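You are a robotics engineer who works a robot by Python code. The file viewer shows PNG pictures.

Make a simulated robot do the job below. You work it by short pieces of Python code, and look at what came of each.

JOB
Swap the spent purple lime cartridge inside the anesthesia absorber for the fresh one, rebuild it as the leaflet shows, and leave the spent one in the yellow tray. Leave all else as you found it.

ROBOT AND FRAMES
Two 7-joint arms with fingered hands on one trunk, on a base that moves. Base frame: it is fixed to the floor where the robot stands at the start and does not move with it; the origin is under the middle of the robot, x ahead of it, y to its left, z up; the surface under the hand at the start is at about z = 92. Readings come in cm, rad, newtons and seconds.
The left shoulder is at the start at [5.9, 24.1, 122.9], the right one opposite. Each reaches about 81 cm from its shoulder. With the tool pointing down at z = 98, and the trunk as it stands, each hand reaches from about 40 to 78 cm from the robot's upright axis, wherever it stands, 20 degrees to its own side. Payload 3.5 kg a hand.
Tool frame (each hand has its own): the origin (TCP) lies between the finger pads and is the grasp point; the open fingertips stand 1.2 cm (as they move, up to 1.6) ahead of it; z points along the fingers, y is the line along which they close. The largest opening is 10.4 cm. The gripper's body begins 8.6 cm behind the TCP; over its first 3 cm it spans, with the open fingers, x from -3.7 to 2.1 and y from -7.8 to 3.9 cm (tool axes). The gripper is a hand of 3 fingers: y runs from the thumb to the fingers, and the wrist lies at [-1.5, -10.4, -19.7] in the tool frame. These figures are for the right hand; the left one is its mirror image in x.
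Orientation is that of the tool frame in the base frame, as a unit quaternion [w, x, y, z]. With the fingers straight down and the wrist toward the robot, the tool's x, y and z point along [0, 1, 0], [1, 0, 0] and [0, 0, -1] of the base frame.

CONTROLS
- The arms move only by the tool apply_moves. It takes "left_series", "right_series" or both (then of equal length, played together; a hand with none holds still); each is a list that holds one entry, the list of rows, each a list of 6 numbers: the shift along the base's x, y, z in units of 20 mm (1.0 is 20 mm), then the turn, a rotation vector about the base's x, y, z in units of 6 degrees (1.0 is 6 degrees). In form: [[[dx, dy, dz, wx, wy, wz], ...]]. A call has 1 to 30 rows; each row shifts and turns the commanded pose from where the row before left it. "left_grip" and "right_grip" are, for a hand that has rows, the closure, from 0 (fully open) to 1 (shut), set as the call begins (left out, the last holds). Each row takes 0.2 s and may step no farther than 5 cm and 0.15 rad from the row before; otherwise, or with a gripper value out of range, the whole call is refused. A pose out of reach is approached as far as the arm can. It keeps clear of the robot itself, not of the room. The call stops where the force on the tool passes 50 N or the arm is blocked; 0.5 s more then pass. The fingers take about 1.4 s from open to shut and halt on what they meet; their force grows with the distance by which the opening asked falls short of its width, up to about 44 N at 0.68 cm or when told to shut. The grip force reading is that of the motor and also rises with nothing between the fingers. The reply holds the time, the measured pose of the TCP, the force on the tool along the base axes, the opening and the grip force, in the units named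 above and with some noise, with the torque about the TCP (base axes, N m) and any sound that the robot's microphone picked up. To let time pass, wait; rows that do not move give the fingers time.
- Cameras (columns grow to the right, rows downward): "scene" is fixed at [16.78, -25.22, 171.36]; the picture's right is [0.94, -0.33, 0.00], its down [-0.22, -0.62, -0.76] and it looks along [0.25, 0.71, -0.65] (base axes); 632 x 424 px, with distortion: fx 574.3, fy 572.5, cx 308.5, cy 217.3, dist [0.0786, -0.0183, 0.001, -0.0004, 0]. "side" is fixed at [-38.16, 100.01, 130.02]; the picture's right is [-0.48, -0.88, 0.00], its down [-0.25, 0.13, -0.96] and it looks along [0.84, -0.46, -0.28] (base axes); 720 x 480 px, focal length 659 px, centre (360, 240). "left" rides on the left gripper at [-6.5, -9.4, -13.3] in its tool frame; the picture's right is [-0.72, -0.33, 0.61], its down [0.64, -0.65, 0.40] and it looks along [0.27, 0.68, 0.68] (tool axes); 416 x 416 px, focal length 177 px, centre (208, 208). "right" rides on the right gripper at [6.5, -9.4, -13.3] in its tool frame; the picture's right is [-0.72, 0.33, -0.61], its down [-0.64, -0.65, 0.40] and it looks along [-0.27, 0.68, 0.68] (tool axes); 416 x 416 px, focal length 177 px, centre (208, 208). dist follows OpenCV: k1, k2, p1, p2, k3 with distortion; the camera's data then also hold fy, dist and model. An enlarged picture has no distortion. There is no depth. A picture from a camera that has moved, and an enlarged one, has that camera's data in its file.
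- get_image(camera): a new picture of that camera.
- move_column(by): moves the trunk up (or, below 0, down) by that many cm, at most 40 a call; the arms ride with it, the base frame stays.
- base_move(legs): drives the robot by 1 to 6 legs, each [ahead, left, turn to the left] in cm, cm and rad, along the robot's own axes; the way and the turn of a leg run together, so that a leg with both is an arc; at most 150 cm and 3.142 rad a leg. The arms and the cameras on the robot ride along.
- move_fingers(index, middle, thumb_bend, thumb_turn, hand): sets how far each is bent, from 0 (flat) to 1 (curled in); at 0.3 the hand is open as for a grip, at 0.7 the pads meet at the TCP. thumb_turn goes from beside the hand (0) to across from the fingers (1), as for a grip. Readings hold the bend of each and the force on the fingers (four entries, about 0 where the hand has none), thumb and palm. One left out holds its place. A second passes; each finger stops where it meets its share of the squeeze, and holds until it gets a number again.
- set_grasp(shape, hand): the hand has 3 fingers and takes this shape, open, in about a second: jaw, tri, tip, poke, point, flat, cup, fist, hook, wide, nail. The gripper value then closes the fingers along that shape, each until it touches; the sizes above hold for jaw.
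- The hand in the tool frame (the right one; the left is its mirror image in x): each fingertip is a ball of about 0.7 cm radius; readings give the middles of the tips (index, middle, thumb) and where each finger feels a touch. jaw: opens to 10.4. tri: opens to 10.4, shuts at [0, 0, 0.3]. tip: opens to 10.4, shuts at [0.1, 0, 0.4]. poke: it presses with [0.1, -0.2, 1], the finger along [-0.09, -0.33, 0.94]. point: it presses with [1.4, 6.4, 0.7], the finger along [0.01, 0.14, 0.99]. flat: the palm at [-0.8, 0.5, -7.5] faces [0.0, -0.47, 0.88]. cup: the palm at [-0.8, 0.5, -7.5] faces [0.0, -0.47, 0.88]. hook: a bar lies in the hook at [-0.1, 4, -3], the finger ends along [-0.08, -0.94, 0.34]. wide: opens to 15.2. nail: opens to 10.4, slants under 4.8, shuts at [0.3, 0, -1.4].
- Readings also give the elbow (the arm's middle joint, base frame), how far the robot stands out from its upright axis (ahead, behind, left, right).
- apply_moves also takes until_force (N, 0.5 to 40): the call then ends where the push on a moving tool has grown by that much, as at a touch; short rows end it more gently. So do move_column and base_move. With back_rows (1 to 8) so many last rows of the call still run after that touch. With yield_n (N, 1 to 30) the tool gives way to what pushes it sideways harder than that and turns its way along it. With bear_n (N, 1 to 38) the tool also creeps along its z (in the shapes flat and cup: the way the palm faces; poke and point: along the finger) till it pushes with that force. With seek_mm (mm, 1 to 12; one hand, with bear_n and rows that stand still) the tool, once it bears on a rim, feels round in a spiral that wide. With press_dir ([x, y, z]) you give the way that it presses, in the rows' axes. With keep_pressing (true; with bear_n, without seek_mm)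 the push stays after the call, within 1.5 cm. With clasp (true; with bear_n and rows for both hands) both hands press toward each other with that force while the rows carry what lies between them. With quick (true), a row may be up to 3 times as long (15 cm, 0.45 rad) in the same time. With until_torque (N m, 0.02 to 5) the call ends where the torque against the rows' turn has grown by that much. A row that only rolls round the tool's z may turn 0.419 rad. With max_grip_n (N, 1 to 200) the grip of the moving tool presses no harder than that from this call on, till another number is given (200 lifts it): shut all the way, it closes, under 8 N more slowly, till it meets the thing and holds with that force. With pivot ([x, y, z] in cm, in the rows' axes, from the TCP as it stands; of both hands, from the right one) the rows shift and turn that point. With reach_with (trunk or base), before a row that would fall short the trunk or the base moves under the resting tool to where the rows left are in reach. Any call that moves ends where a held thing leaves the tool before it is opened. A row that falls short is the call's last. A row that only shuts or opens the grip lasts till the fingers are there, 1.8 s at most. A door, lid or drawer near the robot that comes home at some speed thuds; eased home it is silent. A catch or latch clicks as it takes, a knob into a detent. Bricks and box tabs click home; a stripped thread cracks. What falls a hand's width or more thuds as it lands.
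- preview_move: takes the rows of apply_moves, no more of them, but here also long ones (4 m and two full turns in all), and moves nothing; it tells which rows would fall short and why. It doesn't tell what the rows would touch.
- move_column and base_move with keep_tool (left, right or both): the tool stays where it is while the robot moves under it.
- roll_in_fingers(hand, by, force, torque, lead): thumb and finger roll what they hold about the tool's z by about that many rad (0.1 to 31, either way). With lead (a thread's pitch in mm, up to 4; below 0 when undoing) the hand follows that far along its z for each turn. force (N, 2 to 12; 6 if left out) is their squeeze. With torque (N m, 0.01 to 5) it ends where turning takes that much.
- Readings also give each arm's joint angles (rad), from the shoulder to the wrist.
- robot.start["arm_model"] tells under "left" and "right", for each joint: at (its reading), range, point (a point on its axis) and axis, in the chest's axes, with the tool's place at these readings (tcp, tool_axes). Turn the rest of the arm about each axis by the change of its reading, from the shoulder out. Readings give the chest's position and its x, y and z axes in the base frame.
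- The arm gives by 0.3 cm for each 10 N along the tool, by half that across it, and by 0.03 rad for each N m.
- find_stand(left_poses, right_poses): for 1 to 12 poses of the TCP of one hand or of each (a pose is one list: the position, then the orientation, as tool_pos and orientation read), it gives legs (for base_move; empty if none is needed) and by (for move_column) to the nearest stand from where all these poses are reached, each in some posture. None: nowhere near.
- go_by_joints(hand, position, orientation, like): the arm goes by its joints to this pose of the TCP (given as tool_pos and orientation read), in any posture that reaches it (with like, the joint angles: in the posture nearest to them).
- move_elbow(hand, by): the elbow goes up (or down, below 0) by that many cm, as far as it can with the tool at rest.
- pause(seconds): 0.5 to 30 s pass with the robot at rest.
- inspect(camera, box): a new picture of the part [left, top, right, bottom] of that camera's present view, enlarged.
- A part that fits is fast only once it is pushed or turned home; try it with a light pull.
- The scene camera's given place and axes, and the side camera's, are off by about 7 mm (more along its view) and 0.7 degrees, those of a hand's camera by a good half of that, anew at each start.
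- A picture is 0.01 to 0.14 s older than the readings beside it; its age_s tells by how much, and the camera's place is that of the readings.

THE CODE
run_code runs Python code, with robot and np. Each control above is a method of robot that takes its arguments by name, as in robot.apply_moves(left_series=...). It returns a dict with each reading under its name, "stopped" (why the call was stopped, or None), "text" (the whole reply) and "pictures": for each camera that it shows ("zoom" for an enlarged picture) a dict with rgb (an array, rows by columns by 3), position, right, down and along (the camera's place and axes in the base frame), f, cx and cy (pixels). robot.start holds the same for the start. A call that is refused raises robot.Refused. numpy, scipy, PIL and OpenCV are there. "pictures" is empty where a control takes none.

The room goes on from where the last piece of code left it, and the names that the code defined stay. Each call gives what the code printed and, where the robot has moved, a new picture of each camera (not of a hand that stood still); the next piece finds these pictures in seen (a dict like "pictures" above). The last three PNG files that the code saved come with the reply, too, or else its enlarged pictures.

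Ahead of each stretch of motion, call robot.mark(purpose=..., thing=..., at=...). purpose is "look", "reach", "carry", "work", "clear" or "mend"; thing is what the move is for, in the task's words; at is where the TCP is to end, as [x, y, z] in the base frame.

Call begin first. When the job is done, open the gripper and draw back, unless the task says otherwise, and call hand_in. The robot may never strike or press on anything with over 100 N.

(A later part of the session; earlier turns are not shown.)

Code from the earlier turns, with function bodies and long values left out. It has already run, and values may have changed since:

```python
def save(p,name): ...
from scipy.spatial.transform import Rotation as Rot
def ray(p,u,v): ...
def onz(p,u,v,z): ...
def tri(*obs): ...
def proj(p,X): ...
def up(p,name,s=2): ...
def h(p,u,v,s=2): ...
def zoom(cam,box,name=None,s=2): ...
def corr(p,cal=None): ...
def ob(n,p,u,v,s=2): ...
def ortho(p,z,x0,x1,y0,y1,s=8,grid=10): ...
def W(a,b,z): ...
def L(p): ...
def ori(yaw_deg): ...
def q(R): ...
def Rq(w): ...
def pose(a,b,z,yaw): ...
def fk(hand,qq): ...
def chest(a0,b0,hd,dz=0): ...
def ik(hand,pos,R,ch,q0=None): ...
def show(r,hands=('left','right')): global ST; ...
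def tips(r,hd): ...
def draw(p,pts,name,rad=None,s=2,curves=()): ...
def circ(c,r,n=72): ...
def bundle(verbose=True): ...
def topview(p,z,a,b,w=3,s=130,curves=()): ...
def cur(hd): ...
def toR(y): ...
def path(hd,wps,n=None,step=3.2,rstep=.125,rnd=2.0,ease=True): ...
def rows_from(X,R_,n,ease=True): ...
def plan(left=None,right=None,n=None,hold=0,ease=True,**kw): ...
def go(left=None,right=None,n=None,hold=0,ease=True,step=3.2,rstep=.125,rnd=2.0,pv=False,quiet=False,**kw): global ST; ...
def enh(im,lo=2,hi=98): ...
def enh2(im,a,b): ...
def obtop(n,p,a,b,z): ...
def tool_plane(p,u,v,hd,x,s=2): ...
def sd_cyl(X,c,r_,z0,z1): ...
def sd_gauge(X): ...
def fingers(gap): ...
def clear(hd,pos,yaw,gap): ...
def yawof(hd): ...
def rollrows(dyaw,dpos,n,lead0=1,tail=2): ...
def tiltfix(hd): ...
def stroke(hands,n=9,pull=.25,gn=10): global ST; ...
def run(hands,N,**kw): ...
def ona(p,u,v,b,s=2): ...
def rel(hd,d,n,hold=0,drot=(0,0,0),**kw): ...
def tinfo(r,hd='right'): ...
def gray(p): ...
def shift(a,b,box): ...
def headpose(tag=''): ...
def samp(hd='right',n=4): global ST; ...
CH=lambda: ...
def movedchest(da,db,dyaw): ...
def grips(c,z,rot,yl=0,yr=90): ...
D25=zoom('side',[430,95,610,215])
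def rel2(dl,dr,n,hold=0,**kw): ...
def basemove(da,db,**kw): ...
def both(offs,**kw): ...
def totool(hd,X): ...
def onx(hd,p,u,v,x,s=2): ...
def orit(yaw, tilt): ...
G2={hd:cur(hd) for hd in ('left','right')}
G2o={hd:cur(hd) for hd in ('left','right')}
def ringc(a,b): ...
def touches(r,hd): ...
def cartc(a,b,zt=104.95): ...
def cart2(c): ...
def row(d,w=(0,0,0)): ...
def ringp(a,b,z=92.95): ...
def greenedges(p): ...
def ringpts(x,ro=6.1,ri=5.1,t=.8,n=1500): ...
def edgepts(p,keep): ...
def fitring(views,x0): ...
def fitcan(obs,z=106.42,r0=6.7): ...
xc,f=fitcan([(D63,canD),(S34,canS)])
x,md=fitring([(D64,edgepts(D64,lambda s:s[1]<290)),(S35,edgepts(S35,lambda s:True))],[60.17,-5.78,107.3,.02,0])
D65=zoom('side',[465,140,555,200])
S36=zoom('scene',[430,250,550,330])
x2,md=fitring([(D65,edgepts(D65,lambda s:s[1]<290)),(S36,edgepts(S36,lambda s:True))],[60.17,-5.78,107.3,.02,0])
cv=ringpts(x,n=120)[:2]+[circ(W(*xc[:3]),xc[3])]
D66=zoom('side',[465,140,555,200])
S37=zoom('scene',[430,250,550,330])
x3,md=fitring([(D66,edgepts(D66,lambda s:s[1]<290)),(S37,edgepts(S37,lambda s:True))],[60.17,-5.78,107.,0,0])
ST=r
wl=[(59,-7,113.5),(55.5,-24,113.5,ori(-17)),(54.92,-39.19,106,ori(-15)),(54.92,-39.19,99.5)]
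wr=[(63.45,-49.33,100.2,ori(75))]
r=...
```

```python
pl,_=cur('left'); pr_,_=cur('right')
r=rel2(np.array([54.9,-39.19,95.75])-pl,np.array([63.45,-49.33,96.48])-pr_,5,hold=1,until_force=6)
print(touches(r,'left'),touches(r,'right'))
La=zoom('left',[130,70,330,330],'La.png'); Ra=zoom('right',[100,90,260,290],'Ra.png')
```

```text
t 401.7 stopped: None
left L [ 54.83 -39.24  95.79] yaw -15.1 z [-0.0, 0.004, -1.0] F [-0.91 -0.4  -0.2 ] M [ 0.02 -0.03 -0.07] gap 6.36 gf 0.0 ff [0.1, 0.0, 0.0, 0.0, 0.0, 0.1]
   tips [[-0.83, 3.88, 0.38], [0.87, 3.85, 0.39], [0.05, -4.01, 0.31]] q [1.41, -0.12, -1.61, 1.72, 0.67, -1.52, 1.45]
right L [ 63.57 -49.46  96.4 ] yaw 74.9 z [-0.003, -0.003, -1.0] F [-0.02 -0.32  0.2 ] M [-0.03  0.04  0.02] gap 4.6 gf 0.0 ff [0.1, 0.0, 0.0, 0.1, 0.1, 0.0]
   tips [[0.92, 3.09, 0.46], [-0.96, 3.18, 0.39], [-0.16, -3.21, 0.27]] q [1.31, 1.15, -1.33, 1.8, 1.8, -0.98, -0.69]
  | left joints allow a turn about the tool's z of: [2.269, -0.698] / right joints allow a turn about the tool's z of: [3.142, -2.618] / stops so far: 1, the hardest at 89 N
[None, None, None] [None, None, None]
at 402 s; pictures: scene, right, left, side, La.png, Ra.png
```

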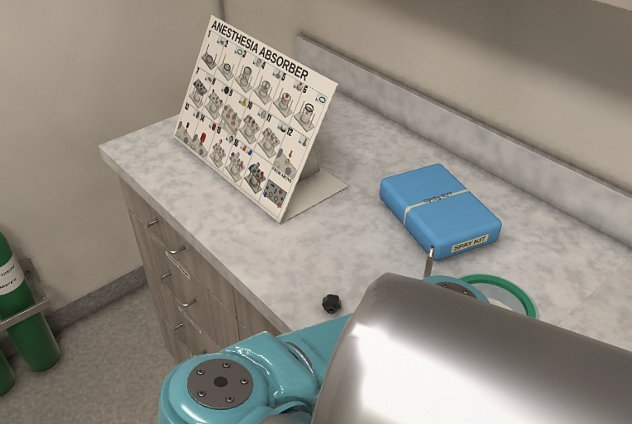

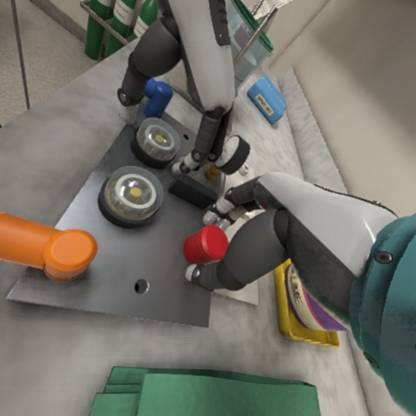

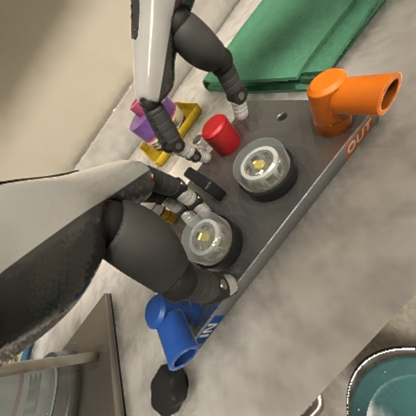

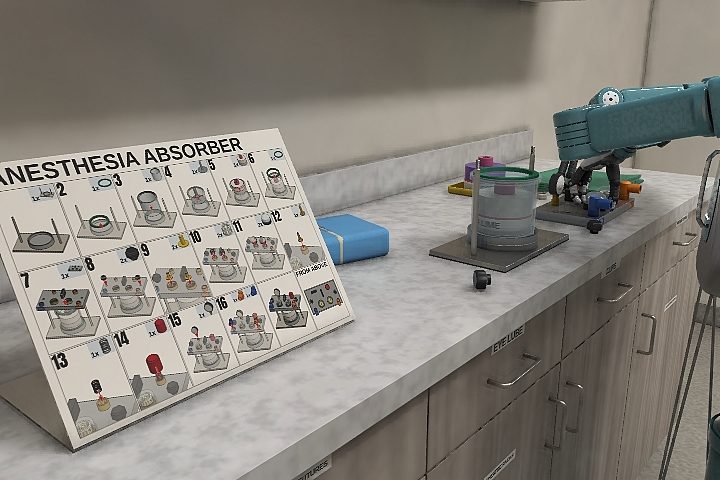

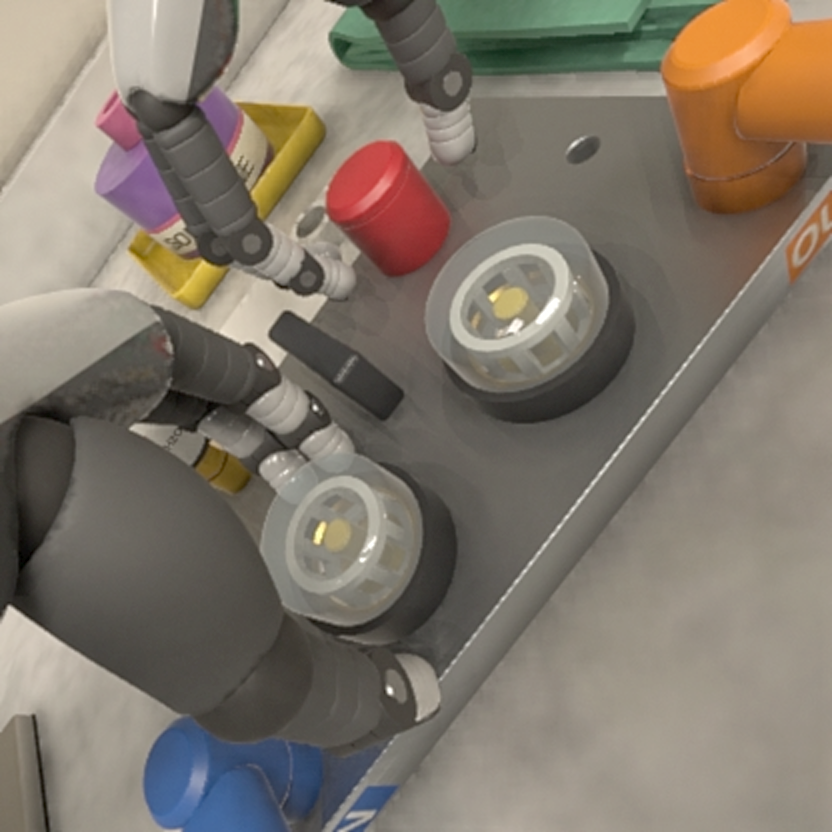

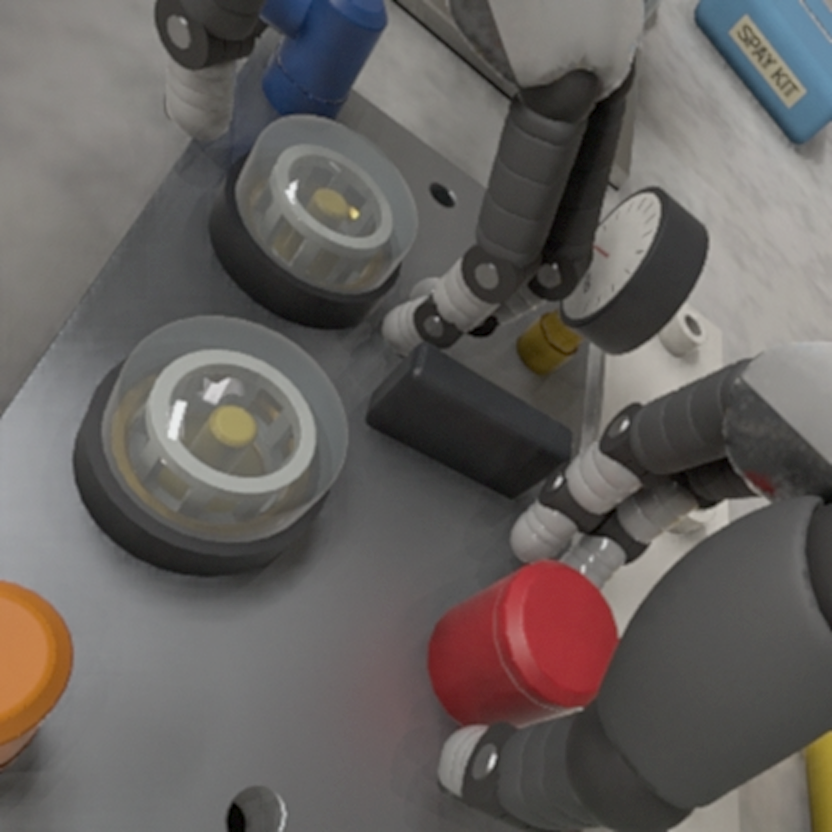

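```python
r=rel2((0,0,0),(0,0,0),1,hold=5,left_grip=1,right_grip=1,max_grip_n=20)
for hd in ('left','right'): tinfo(r,hd); print(touches(r,hd))
def orir(yaw,roll): return ori(yaw)*Rot.from_rotvec([0,np.radians(roll),0])
print(L(orir(-52,-45).apply([0,0,1])),L(orir(-160,45).apply([0,0,1])))
for db in (0,11):
    ch=movedchest(0,db,0); print('stand',db)
    for nm,hd,p,R in [('pick45','left',(50.5,16.5,93.7),orir(-52,-45)),('pick55','left',(50.5,16.5,93.7),orir(-52,-55)),('pick60','left',(50.5,16.5,93.7),orir(-52,-60)),
        ('put-160,45','left',(60,5.15,111.5),orir(-160,45)),('put-140,35','left',(60,5.15,111.5),orir(-140,35)),('put-140,30','left',(60,5.15,111.5),orir(-140,30)),('put-100,35','left',(60,5.15,111.5),orir(-100,35)),
        ('scr-142','left',(60,5.15,111.5),ori(-142)),('scr-52','left',(60,5.15,111.5),ori(-52)),('rk','right',(50,-27.5,94.3),ori(60)),('r30','right',(60,-16.55,111.5),ori(30)),('r150','right',(60,-16.55,111.5),ori(150))]:
        q0=[1.2,1.3,-1.2,1.6,1.5,-.9,-.5] if hd=='left' else ST[hd+'_joint angles']
        o=ik(hd,W(*p),R,ch,q0); print(' ',nm,np.round(o[0],2),'err %.2f %.3f margin %.2f'%o[1:4],o[4])
```

```text
t 404.1 stopped: None
left L [ 54.88 -39.21  95.79] yaw -15.1 z [-0.0, 0.004, -1.0] F [ 2.39  0.89 -0.5 ] M [ 0.01  0.02 -0.02] gap 4.33 gf 19.9 ff [9.3, 10.4, 0.0, 0.0, 17.2, 0.0]
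   tips [[-0.89, 3.11, 0.39], [0.94, 2.97, 0.45], [0.0, -2.88, 0.28]] q [1.41, -0.12, -1.61, 1.72, 0.67, -1.52, 1.45]
right L [ 63.56 -49.45  96.43] yaw 74.9 z [-0.001, -0.004, -1.0] F [ 0.3   2.14 -0.4 ] M [ 0.04 -0.01 -0.04] gap 2.73 gf 13.8 ff [6.3, 7.2, 0.1, 0.0, 11.9, 0.1]
   tips [[0.9, 1.98, 0.44], [-0.87, 2.16, 0.4], [0.09, -2.21, 0.23]] q [1.31, 1.16, -1.33, 1.8, 1.8, -0.98, -0.69]
  | left joints allow a turn about the tool's z of: [2.269, -0.698] / right joints allow a turn about the tool's z of: [3.142, -2.618] / stops so far: 1, the hardest at 89 N
   mean left [1.22 0.04 0.13]
   mean right [0.15 1.27 0.04]
   touch-centre [[0.04, -0.37, -0.01], [-0.22, -0.52, -0.04], [-0.13, 0.49, 0.13]]
[array([ 57.31, -40.74,  95.4 ]), array([ 57.44, -39.15,  95.38]), array([ 52.54, -38.71,  95.38])]
   touch-centre [[-0.1, -0.44, -0.08], [0.18, -0.42, -0.03], [-0.13, 0.49, 0.03]]
[array([ 63.19, -47.75,  96.06]), array([ 64.68, -47.95,  96.05]), array([ 63.15, -51.12,  96.18])]
[-0.56 -0.44 -0.71] [ 0.24 -0.66 -0.71]
stand 0
  pick45 [ 1.24  0.94 -1.39  0.65  2.38 -1.79 -1.1 ] err 0.00 0.000 margin 0.22 [ 32.99  20.35 115.1 ]
  pick55 [ 1.27  0.64 -1.7   0.04  2.63 -2.01 -1.24] err 0.77 0.049 margin 0.00 [ 36.55  17.29 114.1 ]
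  pick60 [ 1.26  0.63 -1.58  0.04  2.55 -2.01 -1.17] err 1.42 0.119 margin 0.00 [ 36.4   17.2  113.57]
  put-160,45 [ 1.84  0.8  -1.78  0.94  2.63 -1.95 -2.88] err 0.00 0.000 margin 0.06 [ 37.56  18.03 126.27]
  put-140,35 [ 1.68  0.96 -1.39  1.24  2.38 -1.74 -2.34] err 0.00 0.000 margin 0.27 [ 33.98  21.   123.78]
  put-140,30 [ 1.78  0.92 -1.52  1.21  2.4  -1.75 -2.31] err 0.00 0.000 margin 0.25 [ 34.86  20.31 125.34]
  put-100,35 [ 1.13  1.16 -0.68  1.78  1.97 -1.31 -1.54] err 0.00 0.000 margin 0.70 [ 26.92  23.95 117.86]
  scr-142 [ 2.11  0.51 -2.26  0.92  2.62 -1.9  -2.3 ] err 0.00 0.000 margin 0.10 [ 41.25  11.5  132.93]
  scr-52 [ 1.48  1.1  -1.04  1.7   1.8  -1.35 -0.43] err 0.00 0.000 margin 0.66 [ 30.06  23.14 121.46]
  rk [ 1.18  0.65 -1.42  2.31  0.76 -1.21  0.72] err 0.00 0.000 margin 0.21 [ 47.6  -65.11 111.24]
  r30 [ 1.92  0.18 -1.57  1.75  1.21 -1.34  1.24] err 0.00 0.000 margin 0.58 [ 52.4  -51.05 130.43]
  r150 [ 1.82 -0.18 -1.53  0.61  2.29 -1.75 -1.6 ] err 0.00 0.000 margin 0.23 [ 50.71 -40.6  127.51]
stand 11
  pick45 [ 0.9   1.01 -0.92  1.27  2.18 -1.53 -0.69] err 0.00 0.000 margin 0.48 [ 28.43  32.46 111.7 ]
  pick55 [ 0.97  0.92 -1.03  1.06  2.3  -1.65 -0.71] err 0.00 0.000 margin 0.36 [ 30.84  31.06 111.24]
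  pick60 [ 1.01  0.88 -1.1   0.95  2.36 -1.71 -0.72] err 0.00 0.000 margin 0.29 [ 32.14  30.2  111.05]
  put-160,45 [ 1.58  0.75 -1.29  1.26  2.43 -1.76 -2.5 ] err 0.00 0.000 margin 0.25 [ 38.79  28.03 121.72]
  put-140,35 [ 1.5   0.83 -1.11  1.5   2.24 -1.58 -2.02] err 0.00 0.000 margin 0.43 [ 36.75  29.78 120.41]
  put-140,30 [ 1.59  0.8  -1.22  1.46  2.25 -1.6  -1.98] err 0.00 0.000 margin 0.40 [ 37.68  29.11 122.07]
  put-100,35 [ 1.27  1.01 -0.87  1.99  1.78 -1.15 -1.19] err 0.00 0.000 margin 0.53 [ 31.42  32.99 117.82]
  scr-142 [ 1.98  0.45 -1.88  1.09  2.49 -1.81 -1.94] err 0.00 0.000 margin 0.19 [ 43.11  20.6  130.86]
  scr-52 [ 1.56  0.93 -1.15  1.87  1.66 -1.26 -0.09] err 0.00 0.000 margin 0.64 [ 34.7   31.5  121.99]
  rk [ 0.92  1.06 -1.15  2.45  0.91 -1.07  0.42] err 0.00 0.000 margin 0.06 [ 39.08 -64.35 112.36]
  r30 [ 1.9   0.54 -1.53  2.06  1.22 -1.35  1.18] err 0.00 0.000 margin 0.45 [ 50.98 -50.98 129.21]
  r150 [ 1.82  0.26 -1.53  1.15  2.32 -1.68 -1.52] err 0.00 0.000 margin 0.32 [ 52.95 -42.51 127.54]
at 404 s; pictures: scene, right, left, side
```

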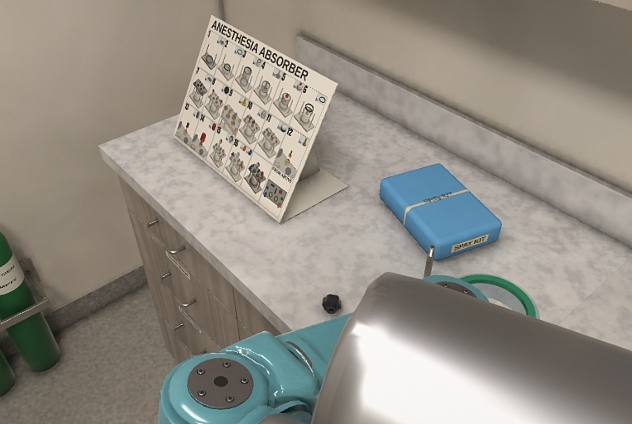

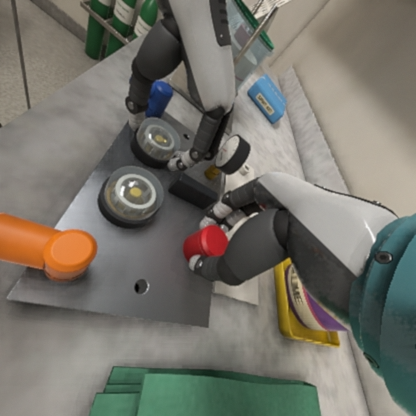

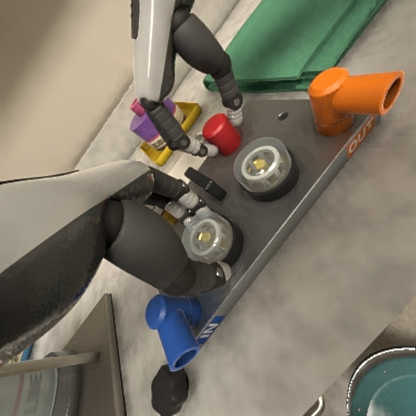

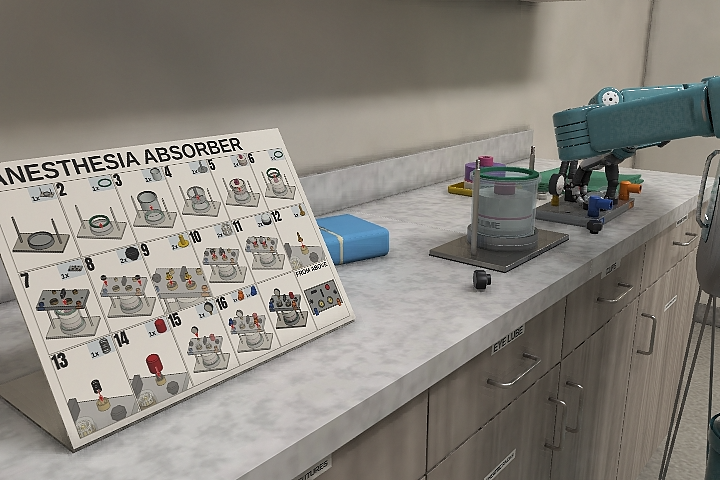

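```python
G3={hd:cur(hd) for hd in ('left','right')}
L56=zoom('left',[130,70,330,330]); R45=zoom('right',[60,90,260,320]); D67=zoom('side',[520,150,655,240])
robot.mark(purpose='carry',thing='absorber head',at=list(map(float,W(56.33,-1.47,110.8))))
r=rel2((0,0,1.5),(0,0,1.5),3,hold=2)
for hd in ('left','right'): tinfo(r,hd)
Fz=L(r['left_mean force'])[2]+L(r['right_mean force'])[2]; print('load',Fz)
if not r['stopped'] and -15<Fz<-10.5:
    offs=[np.array(o) for o in [(0.3,2,8),(1.0,7,19.3),(1.45,12,19.6),(1.45,26.7,19.3)]]
    pv=both(offs,step=2.6,rnd=2.5,pv=True)
```

```text
t 405.2 stopped: None
left L [ 54.88 -39.4   97.17] yaw -15.2 z [-0.0, 0.004, -1.0] F [ 0.79 -1.81 -6.2 ] M [-0.05 -0.01  0.  ] gap 4.24 gf 20.0 ff [8.7, 9.4, 0.0, 0.0, 17.5, 0.1]
   tips [[-0.89, 3.11, 0.39], [0.94, 2.97, 0.45], [-0.09, -3.0, 0.27]] q [1.43, -0.12, -1.58, 1.72, 0.7, -1.55, 1.44]
right L [ 63.51 -49.45  98.02] yaw 74.7 z [-0.003, -0.003, -1.0] F [-0.57  1.3  -5.6 ] M [ 0.01 -0.03  0.01] gap 2.69 gf 19.9 ff [9.7, 9.9, 0.0, 0.0, 17.7, 0.0]
   tips [[0.78, 2.05, 0.38], [-0.85, 2.13, 0.41], [-0.05, -2.19, 0.28]] q [1.34, 1.16, -1.31, 1.81, 1.81, -1.01, -0.67]
  | left joints allow a turn about the tool's z of: [2.269, -0.698] / right joints allow a turn about the tool's z of: [3.142, -2.618] / stops so far: 1, the hardest at 89 N
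   mean left [ 0.19 -1.18 -6.91]
   mean right [-0.36  0.74 -5.64]
   touch-centre [[-0.01, -0.48, 0.03], [-0.24, -0.62, -0.03], [-0.05, 0.67, 0.02]]
   touch-centre [[-0.13, -0.48, -0.02], [0.1, -0.36, -0.03], [-0.11, 0.5, -0.05]]
load -12.55
17 rows; every row is in reach
left fingertips at the last pose, as now bent (base frame): [[60.1, 8.4, 116.2], [59.7, 10.1, 116.2], [54.0, 8.5, 116.3]]
right fingertips at the last pose, as now bent (base frame): [[67.7, 4.5, 117.0], [69.3, 4.8, 117.0], [69.0, 0.4, 117.1]]
at 405 s; pictures: scene, right, left, side, 442_zoom.png, 443_zoom.png, 444_zoom.png
```

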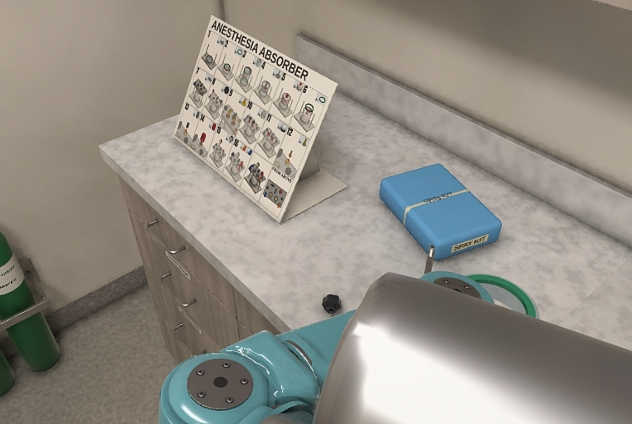

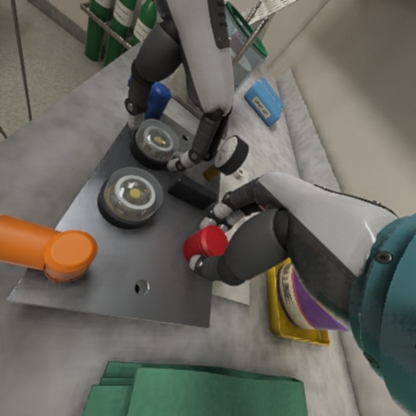

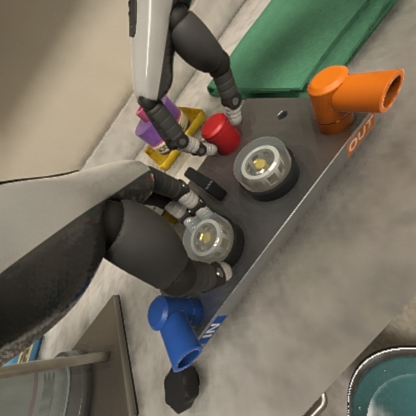

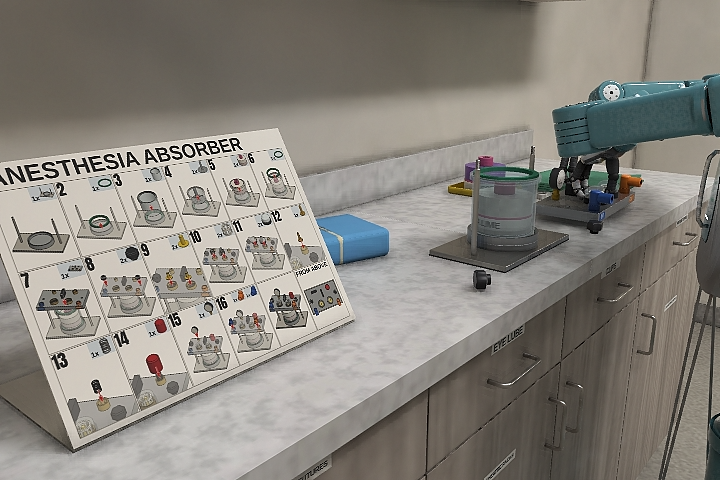

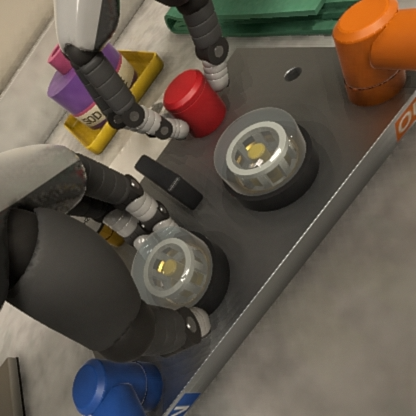

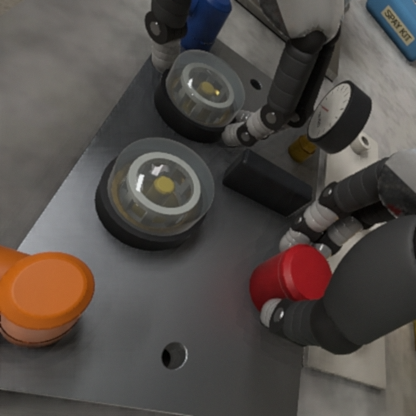

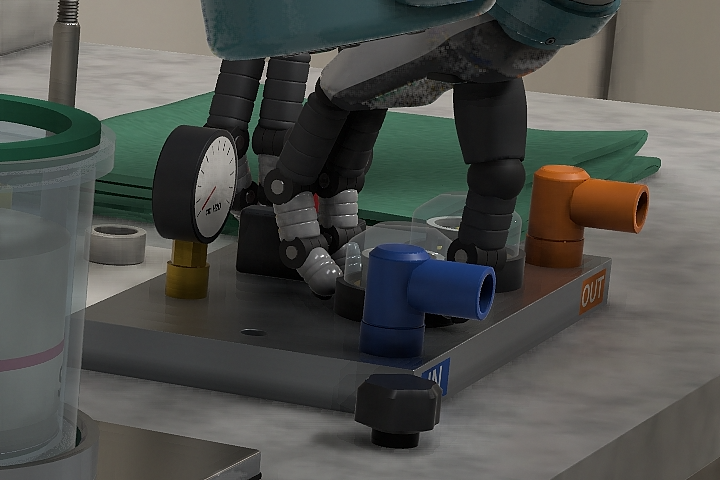

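```python
r=both(offs,step=2.6,rnd=2.5,hold=2)
Fz=L(r['left_mean force'])[2]+L(r['right_mean force'])[2]; print('load',Fz)
for hd in ('left','right'): tinfo(r,hd)
if not r['stopped'] and -15<Fz<-10.5:
    r=basemove(0,11.1)
    D68=zoom('side',[440,100,600,210],'D68.png')
    L57=zoom('left',[130,70,330,400],'L57.png'); R46=zoom('right',[60,90,260,330],'R46.png')
```

```text
t 409.5 stopped: None
left L [ 56.37 -12.47 116.65] yaw -15.1 z [-0.0, 0.004, -1.0] F [ 0.64 -2.19 -7.3 ] M [-0.02 -0.03  0.02] gap 4.11 gf 19.8 ff [10.1, 9.0, 0.1, 0.0, 17.7, 0.0]
   tips [[-0.89, 3.11, 0.39], [0.92, 2.77, 0.39], [-0.12, -2.8, 0.29]] q [1.79, 0.74, -1.23, 2.17, 1.32, -1.55, 1.02]
right L [ 65.04 -22.66 117.33] yaw 75.1 z [-0.002, 0.001, -1.0] F [-0.98  2.43 -6.1 ] M [-0.03  0.04 -0.03] gap 2.69 gf 19.7 ff [8.9, 10.2, 0.1, 0.1, 17.3, 0.0]
   tips [[0.93, 2.03, 0.37], [-0.85, 2.13, 0.41], [-0.05, -2.19, 0.28]] q [1.8, 0.38, -1.3, 1.46, 1.7, -1.25, -0.08]
  | left joints allow a turn about the tool's z of: [3.491, -2.618] / right joints allow a turn about the tool's z of: [2.618, -1.047] / stops so far: 1, the hardest at 89 N
load -12.71
   touch-centre [[-0.03, -0.37, 0.01], [-0.11, -0.37, 0.03], [0.03, 0.37, -0.03]]
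   touch-centre [[-0.14, -0.59, 0.02], [0.14, -0.45, 0.04], [-0.04, 0.51, -0.01]]
t 414.1 stopped: None
left L [ 56.26  -1.31 116.57] yaw -14.8 z [-0.001, 0.002, -1.0] F [ 1.76 -2.09 -6.7 ] M [-0.02 -0.02  0.11] gap 4.12 gf 20.3 ff [9.6, 11.3, 0.0, 0.0, 18.3, 0.0]
   tips [[-0.89, 3.11, 0.39], [0.76, 2.87, 0.29], [-0.02, -2.76, 0.27]] q [1.79, 0.74, -1.23, 2.17, 1.32, -1.55, 1.03]
right L [ 64.9  -11.46 117.24] yaw 75.1 z [-0.003, -0.001, -1.0] F [-1.21  1.01 -6.5 ] M [-0.08  0.04 -0.05] gap 2.71 gf 20.1 ff [8.6, 9.7, 0.1, 0.0, 17.4, 0.0]
   tips [[0.93, 2.03, 0.37], [-0.85, 2.13, 0.41], [-0.05, -2.19, 0.28]] q [1.8, 0.38, -1.3, 1.46, 1.7, -1.25, -0.08]
  | stops so far: 1, the hardest at 89 N
[ 14.56 -17.39   0.  ] 0.495
at 414 s; pictures: scene, right, left, side, D68.png, L57.png, R46.png
```

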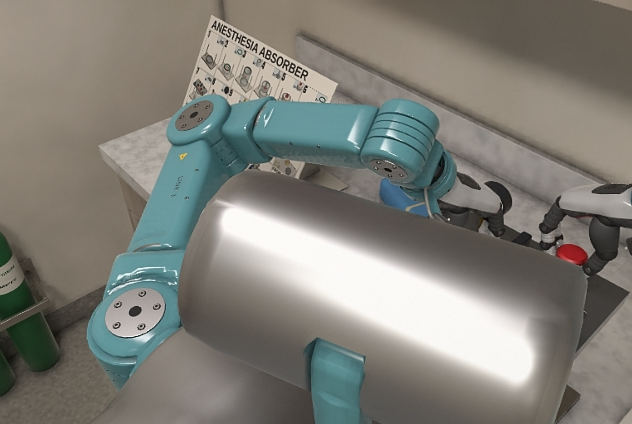

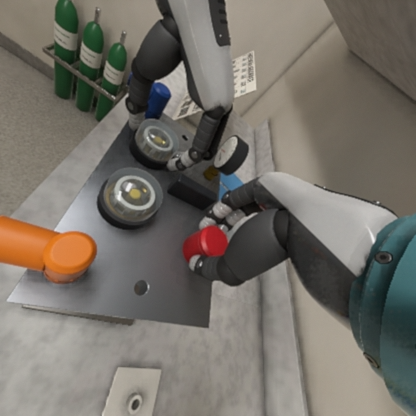

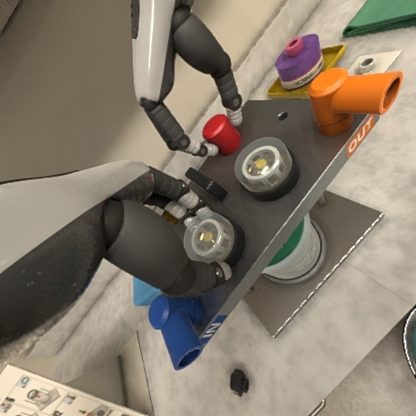

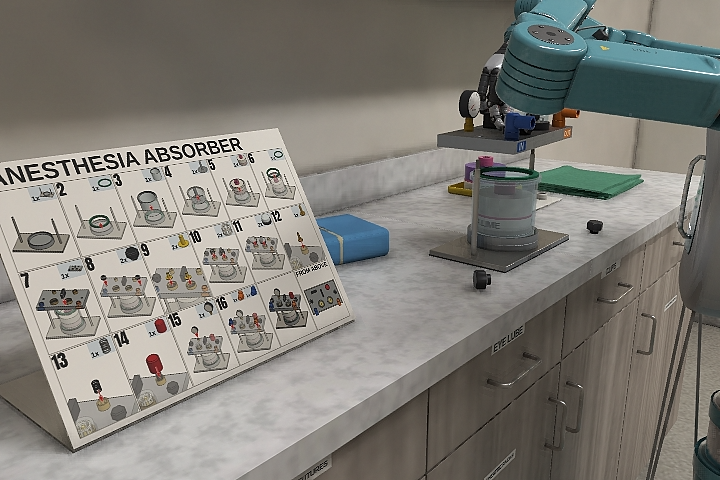

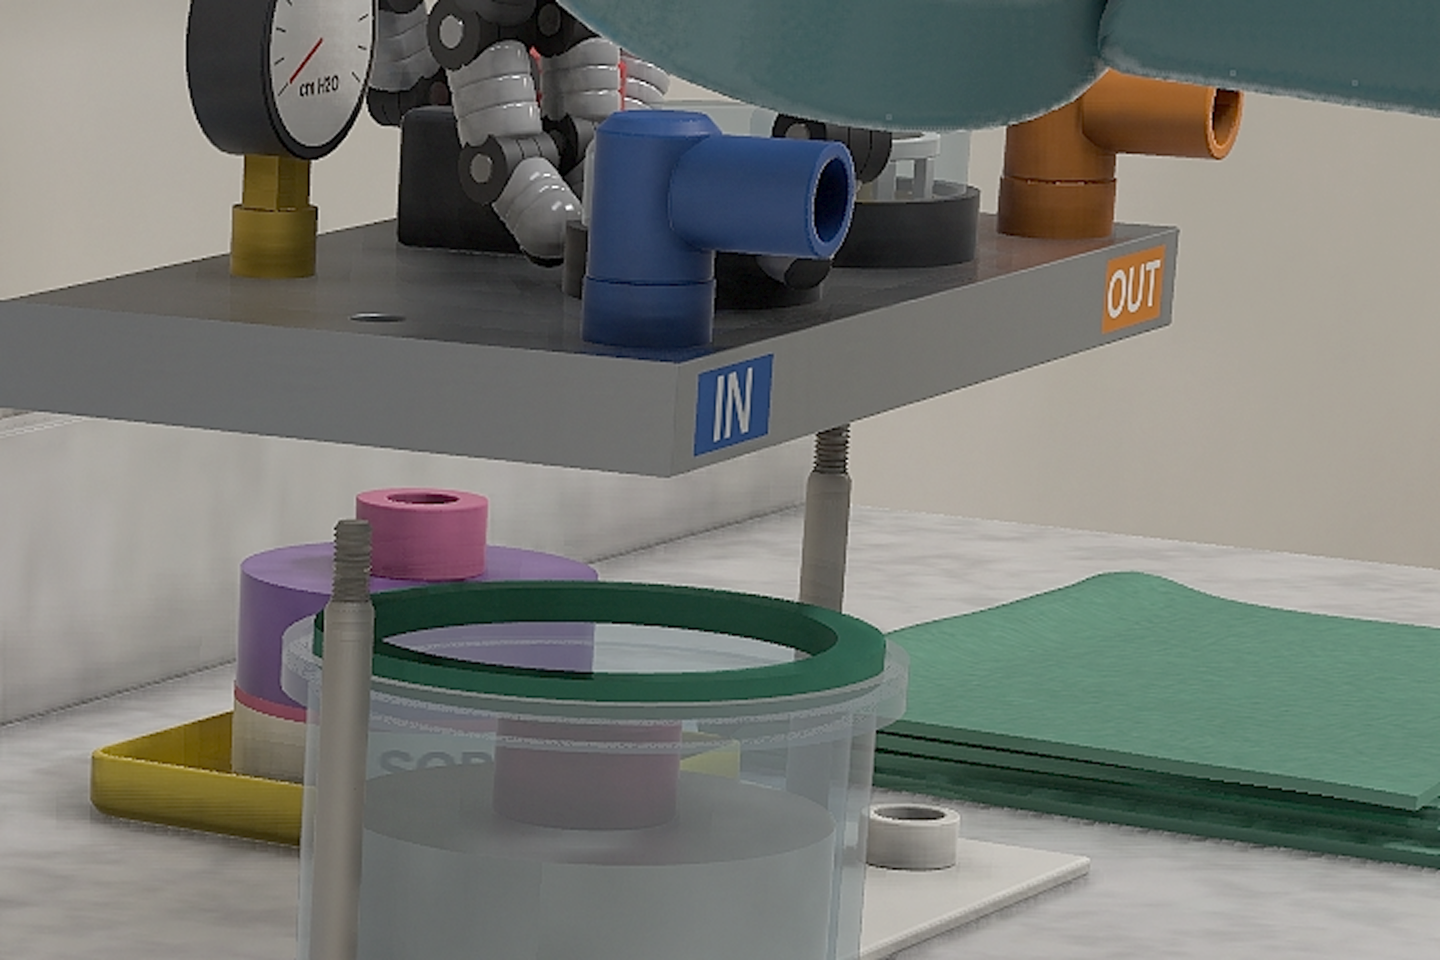

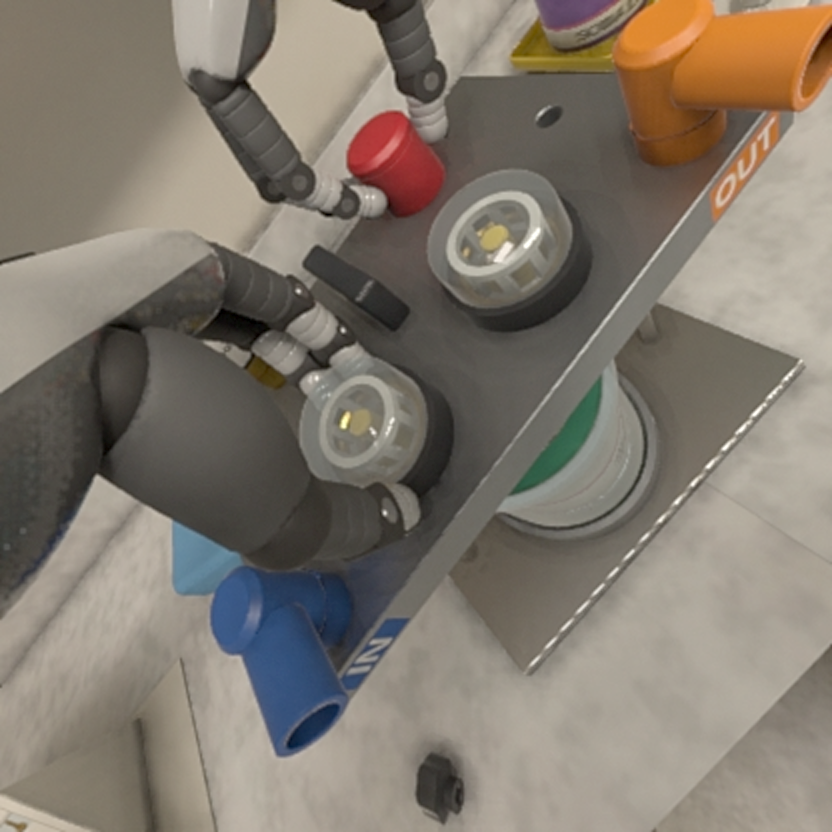

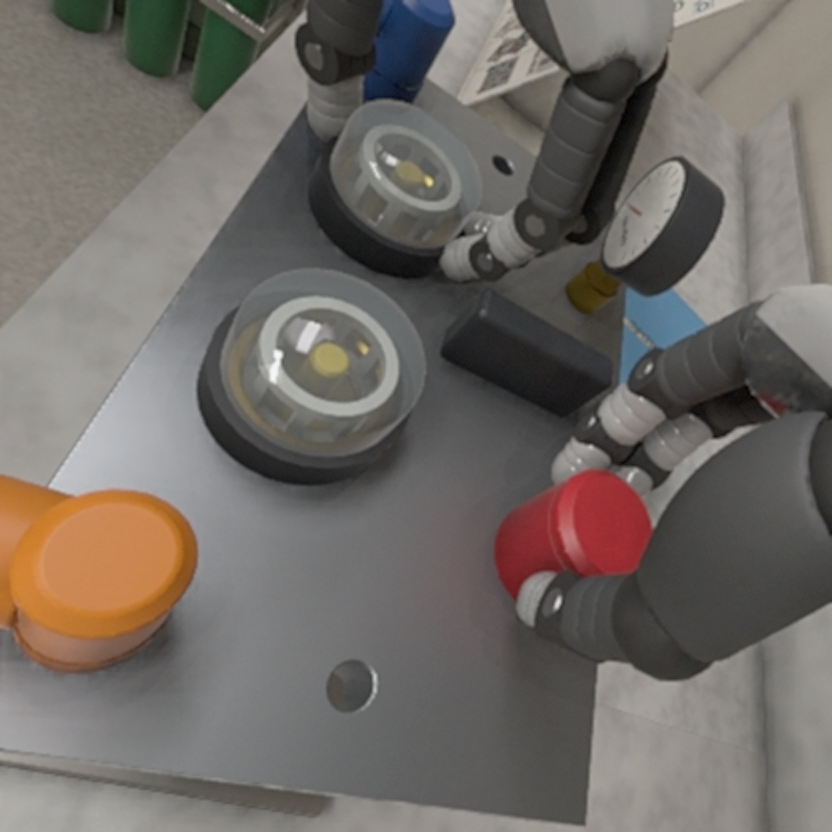

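```python
names=[(k,v.get('cam'),round(float(v['f'])),v['rgb'].shape[:2]) for k,v in globals().items() if isinstance(v,dict) and 'rgb' in v and k not in('_',)]
print(names)
S38=zoom('scene',[470,190,632,340],'S38.png')
D69=zoom('side',[430,105,580,175],'D69.png')
up(D25,'D25.png',2)
```

```text
[('R1', 'right', 613, (416, 416)), ('L1', 'left', 613, (416, 416)), ('L2', 'left', 566, (416, 416)), ('R2', 'right', 526, (416, 416)), ('L3', 'left', 443, (416, 416)), ('L4', 'left', 736, (416, 416)), ('C1', 'scene', 2203, (421, 632)), ('D1', 'side', 2435, (480, 720)), ('D2', 'side', 3517, (480, 720)), ('L5', 'left', 736, (416, 416)), ('R3', 'right', 736, (416, 416)), ('C2', 'scene', 1820, (421, 632)), ('C3', 'scene', 2684, (421, 632)), ('R4', 'right', 566, (416, 416)), ('R5', 'right', 736, (416, 416)), ('R6', 'right', 613, (416, 416)), ('L6', 'left', 608, (416, 416)), ('D3', 'side', 3517, (480, 720)), ('R7', 'right', 545, (416, 416)), ('L7', 'left', 736, (416, 416)), ('R8', 'right', 613, (416, 416)), ('D4', 'side', 3956, (480, 720)), ('L8', 'left', 409, (416, 416)), ('R9', 'right', 409, (416, 416)), ('D5', 'side', 3956, (480, 720)), ('L9', 'left', 566, (416, 416)), ('R10', 'right', 566, (416, 416)), ('R11', 'right', 1051, (416, 416)), ('L10', 'left', 1051, (416, 416)), ('pr', 'right', 177, (416, 416)), ('R12', 'right', 409, (416, 416)), ('L11', 'left', 409, (416, 416)), ('R13', 'right', 669, (416, 416)), ('R14', 'right', 1051, (416, 416)), ('L12', 'left', 1051, (416, 416)), ('R15', 'right', 669, (416, 416)), ('R16', 'right', 1051, (416, 416)), ('L13', 'left', 566, (416, 416)), ('R17', 'right', 566, (416, 416)), ('D6', 'side', 3956, (480, 720)), ('D7', 'side', 3956, (480, 720)), ('D8', 'side', 3956, (480, 720)), ('R18', 'right', 920, (416, 416)), ('L14', 'left', 177, (416, 416)),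 ('D9', 'side', 6330, (480, 720)), ('R19', 'right', 613, (416, 416)), ('D10', 'side', 4522, (480, 720)), ('R20', 'right', 669, (416, 416)), ('D11', 'side', 7034, (480, 720)), ('R21', 'right', 460, (416, 416)), ('R22', 'right', 818, (416, 416)), ('D12', 'side', 7034, (480, 720)), ('L15', 'left', 460, (416, 416)), ('D13', 'side', 3956, (480, 720)), ('D14', 'side', 3956, (480, 720)), ('R23', 'right', 566, (416, 416)), ('D15', 'side', 3956, (480, 720)), ('R24', 'right', 566, (416, 416)), ('D16', 'side', 3956, (480, 720)), ('pr0', 'right', 177, (416, 416)), ('D17', 'side', 7034, (480, 720)), ('L16', 'left', 1226, (416, 416)), ('D18', 'side', 3956, (480, 720)), ('R25', 'right', 566, (416, 416)), ('L17', 'left', 1051, (416, 416)), ('D19', 'side', 7034, (480, 720)), ('R26', 'right', 1051, (416, 416)), ('D20', 'side', 3956, (480, 720)), ('D21', 'side', 3956, (480, 720)), ('R27', 'right', 526, (416, 416)), ('L18', 'left', 818, (416, 416)), ('R28', 'right', 526, (416, 416)), ('D22', 'side', 3956, (480, 720)), ('L19', 'left', 818, (416, 416)), ('D23', 'side', 3956, (480, 720)), ('L20', 'left', 818, (416, 416)), ('R29', 'right', 818, (416, 416)), ('L21', 'left', 1051, (416, 416)), ('R30', 'right', 818, (416, 416)), ('D24', 'side', 5275, (480, 720)), ('im', 'side', 3956, (480, 720)), ('R31', 'right', 526, (416, 416)), ('L22', 'left', 491, (416, 416)), ('D25', 'side', 2638, (480, 720)), ('L23', 'left', 177, (416, 416)), ('R32', 'right', 177, (416, 416)), ('D26', 'side', 2638, (480, 720)), ('D27', 'side', 2638, (480, 720)), ('L24', 'left', 177, (416, 416)), ('R33', 'right', 177, (416, 416)), ('L25', 'left', 634, (416, 416)), ('sl', 'left', 177, (416, 416)), ('D28', 'side', 2638, (480, 720)), ('D29', 'side', 5275, (480, 720)), ('C4', 'scene', 2262, (421, 632)), ('D30', 'side', 2261, (480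, 720)), ('D31', 'side', 2532, (480, 720)), ('D32', 'side', 7034, (480, 720)), ('E1', 'right', 736, (416, 416)), ('E2', 'left', 566, (416, 416)), ('E3', 'side', 7304, (480, 720)), ('S30', 'scene', 4849, (421, 632)), ('L30', 'left', 177, (416, 416)), ('R40', 'right', 177, (416, 416)), ('D33', 'side', 4724, (480, 720)), ('L31', 'left', 368, (416, 416)), ('S31', 'scene', 3026, (421, 632)), ('D34', 'side', 7913, (480, 720)), ('D35', 'side', 7913, (480, 720)), ('D36', 'side', 7913, (480, 720)), ('L32', 'left', 460, (416, 416)), ('D37', 'side', 4724, (480, 720)), ('D38', 'side', 1978, (480, 720)), ('R41', 'right', 409, (416, 416)), ('L33', 'left', 460, (416, 416)), ('L34', 'left', 409, (416, 416)), ('R42', 'right', 409, (416, 416)), ('D39', 'side', 5275, (480, 720)), ('D40', 'side', 5935, (480, 720)), ('R43', 'right', 409, (416, 416)), ('L35', 'left', 409, (416, 416)), ('L36', 'left', 409, (416, 416)), ('D41', 'side', 5275, (480, 720)), ('D42', 'side', 2638, (480, 720)), ('D43', 'side', 1978, (480, 720)), ('R44', 'right', 272, (416, 416)), ('D44', 'side', 3440, (480, 720)), ('S32', 'scene', 2310, (421, 632)), ('L37', 'left', 409, (416, 416)), ('D45', 'side', 3956, (480, 720)), ('D46', 'side', 2435, (480, 720)), ('D47', 'side', 2435, (480, 720)), ('D48', 'side', 5275, (480, 720)), ('L38', 'left', 307, (416, 416)), ('D49', 'side', 5275, (480, 720)), ('L39', 'left', 460, (416, 416)), ('D50', 'side', 5275, (480, 720)), ('L40', 'left', 460, (416, 416)), ('D52', 'side', 5275, (480, 720)), ('L42', 'left', 460, (416, 416)), ('D53', 'side', 5275, (480, 720)), ('L43', 'left', 460, (416, 416)), ('L44', 'left', 460, (416, 416)), ('D54', 'side', 5275, (480, 720)), ('D55', 'side', 7913, (480, 720)), ('Da', 'side', 5275, (480, 720)), ('Db', 'side', 5275, (480, 720)), ('D56', 'side', 3517, (480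, 720)), ('L45', 'left', 320, (416, 416)), ('D57', 'side', 3956, (480, 720)), ('L46', 'left', 254, (416, 416)), ('D58', 'side', 5275, (480, 720)), ('L47', 'left', 320, (416, 416)), ('D59', 'side', 5275, (480, 720)), ('L48', 'left', 320, (416, 416)), ('D60', 'side', 5275, (480, 720)), ('L49', 'left', 320, (416, 416)), ('D61', 'side', 5275, (480, 720)), ('L51', 'left', 320, (416, 416)), ('D62', 'side', 5275, (480, 720)), ('L52', 'left', 320, (416, 416)), ('L53', 'left', 320, (416, 416)), ('D63', 'side', 5275, (480, 720)), ('L54', 'left', 320, (416, 416)), ('S34', 'scene', 3026, (421, 632)), ('D64', 'side', 5275, (480, 720)), ('S35', 'scene', 3026, (421, 632)), ('D65', 'side', 5275, (480, 720)), ('S36', 'scene', 3026, (421, 632)), ('D66', 'side', 5275, (480, 720)), ('S37', 'scene', 3026, (421, 632)), ('L55', 'left', 320, (416, 416)), ('La', 'left', 283, (416, 416)), ('Ra', 'right', 368, (416, 416)), ('L56', 'left', 283, (416, 416)), ('R45', 'right', 320, (416, 416)), ('D67', 'side', 3517, (480, 720)), ('D68', 'side', 2877, (480, 720)), ('L57', 'left', 223, (416, 416)), ('R46', 'right', 307, (416, 416))]
at 414 s; pictures: S38.png, D69.png, D25.png
```

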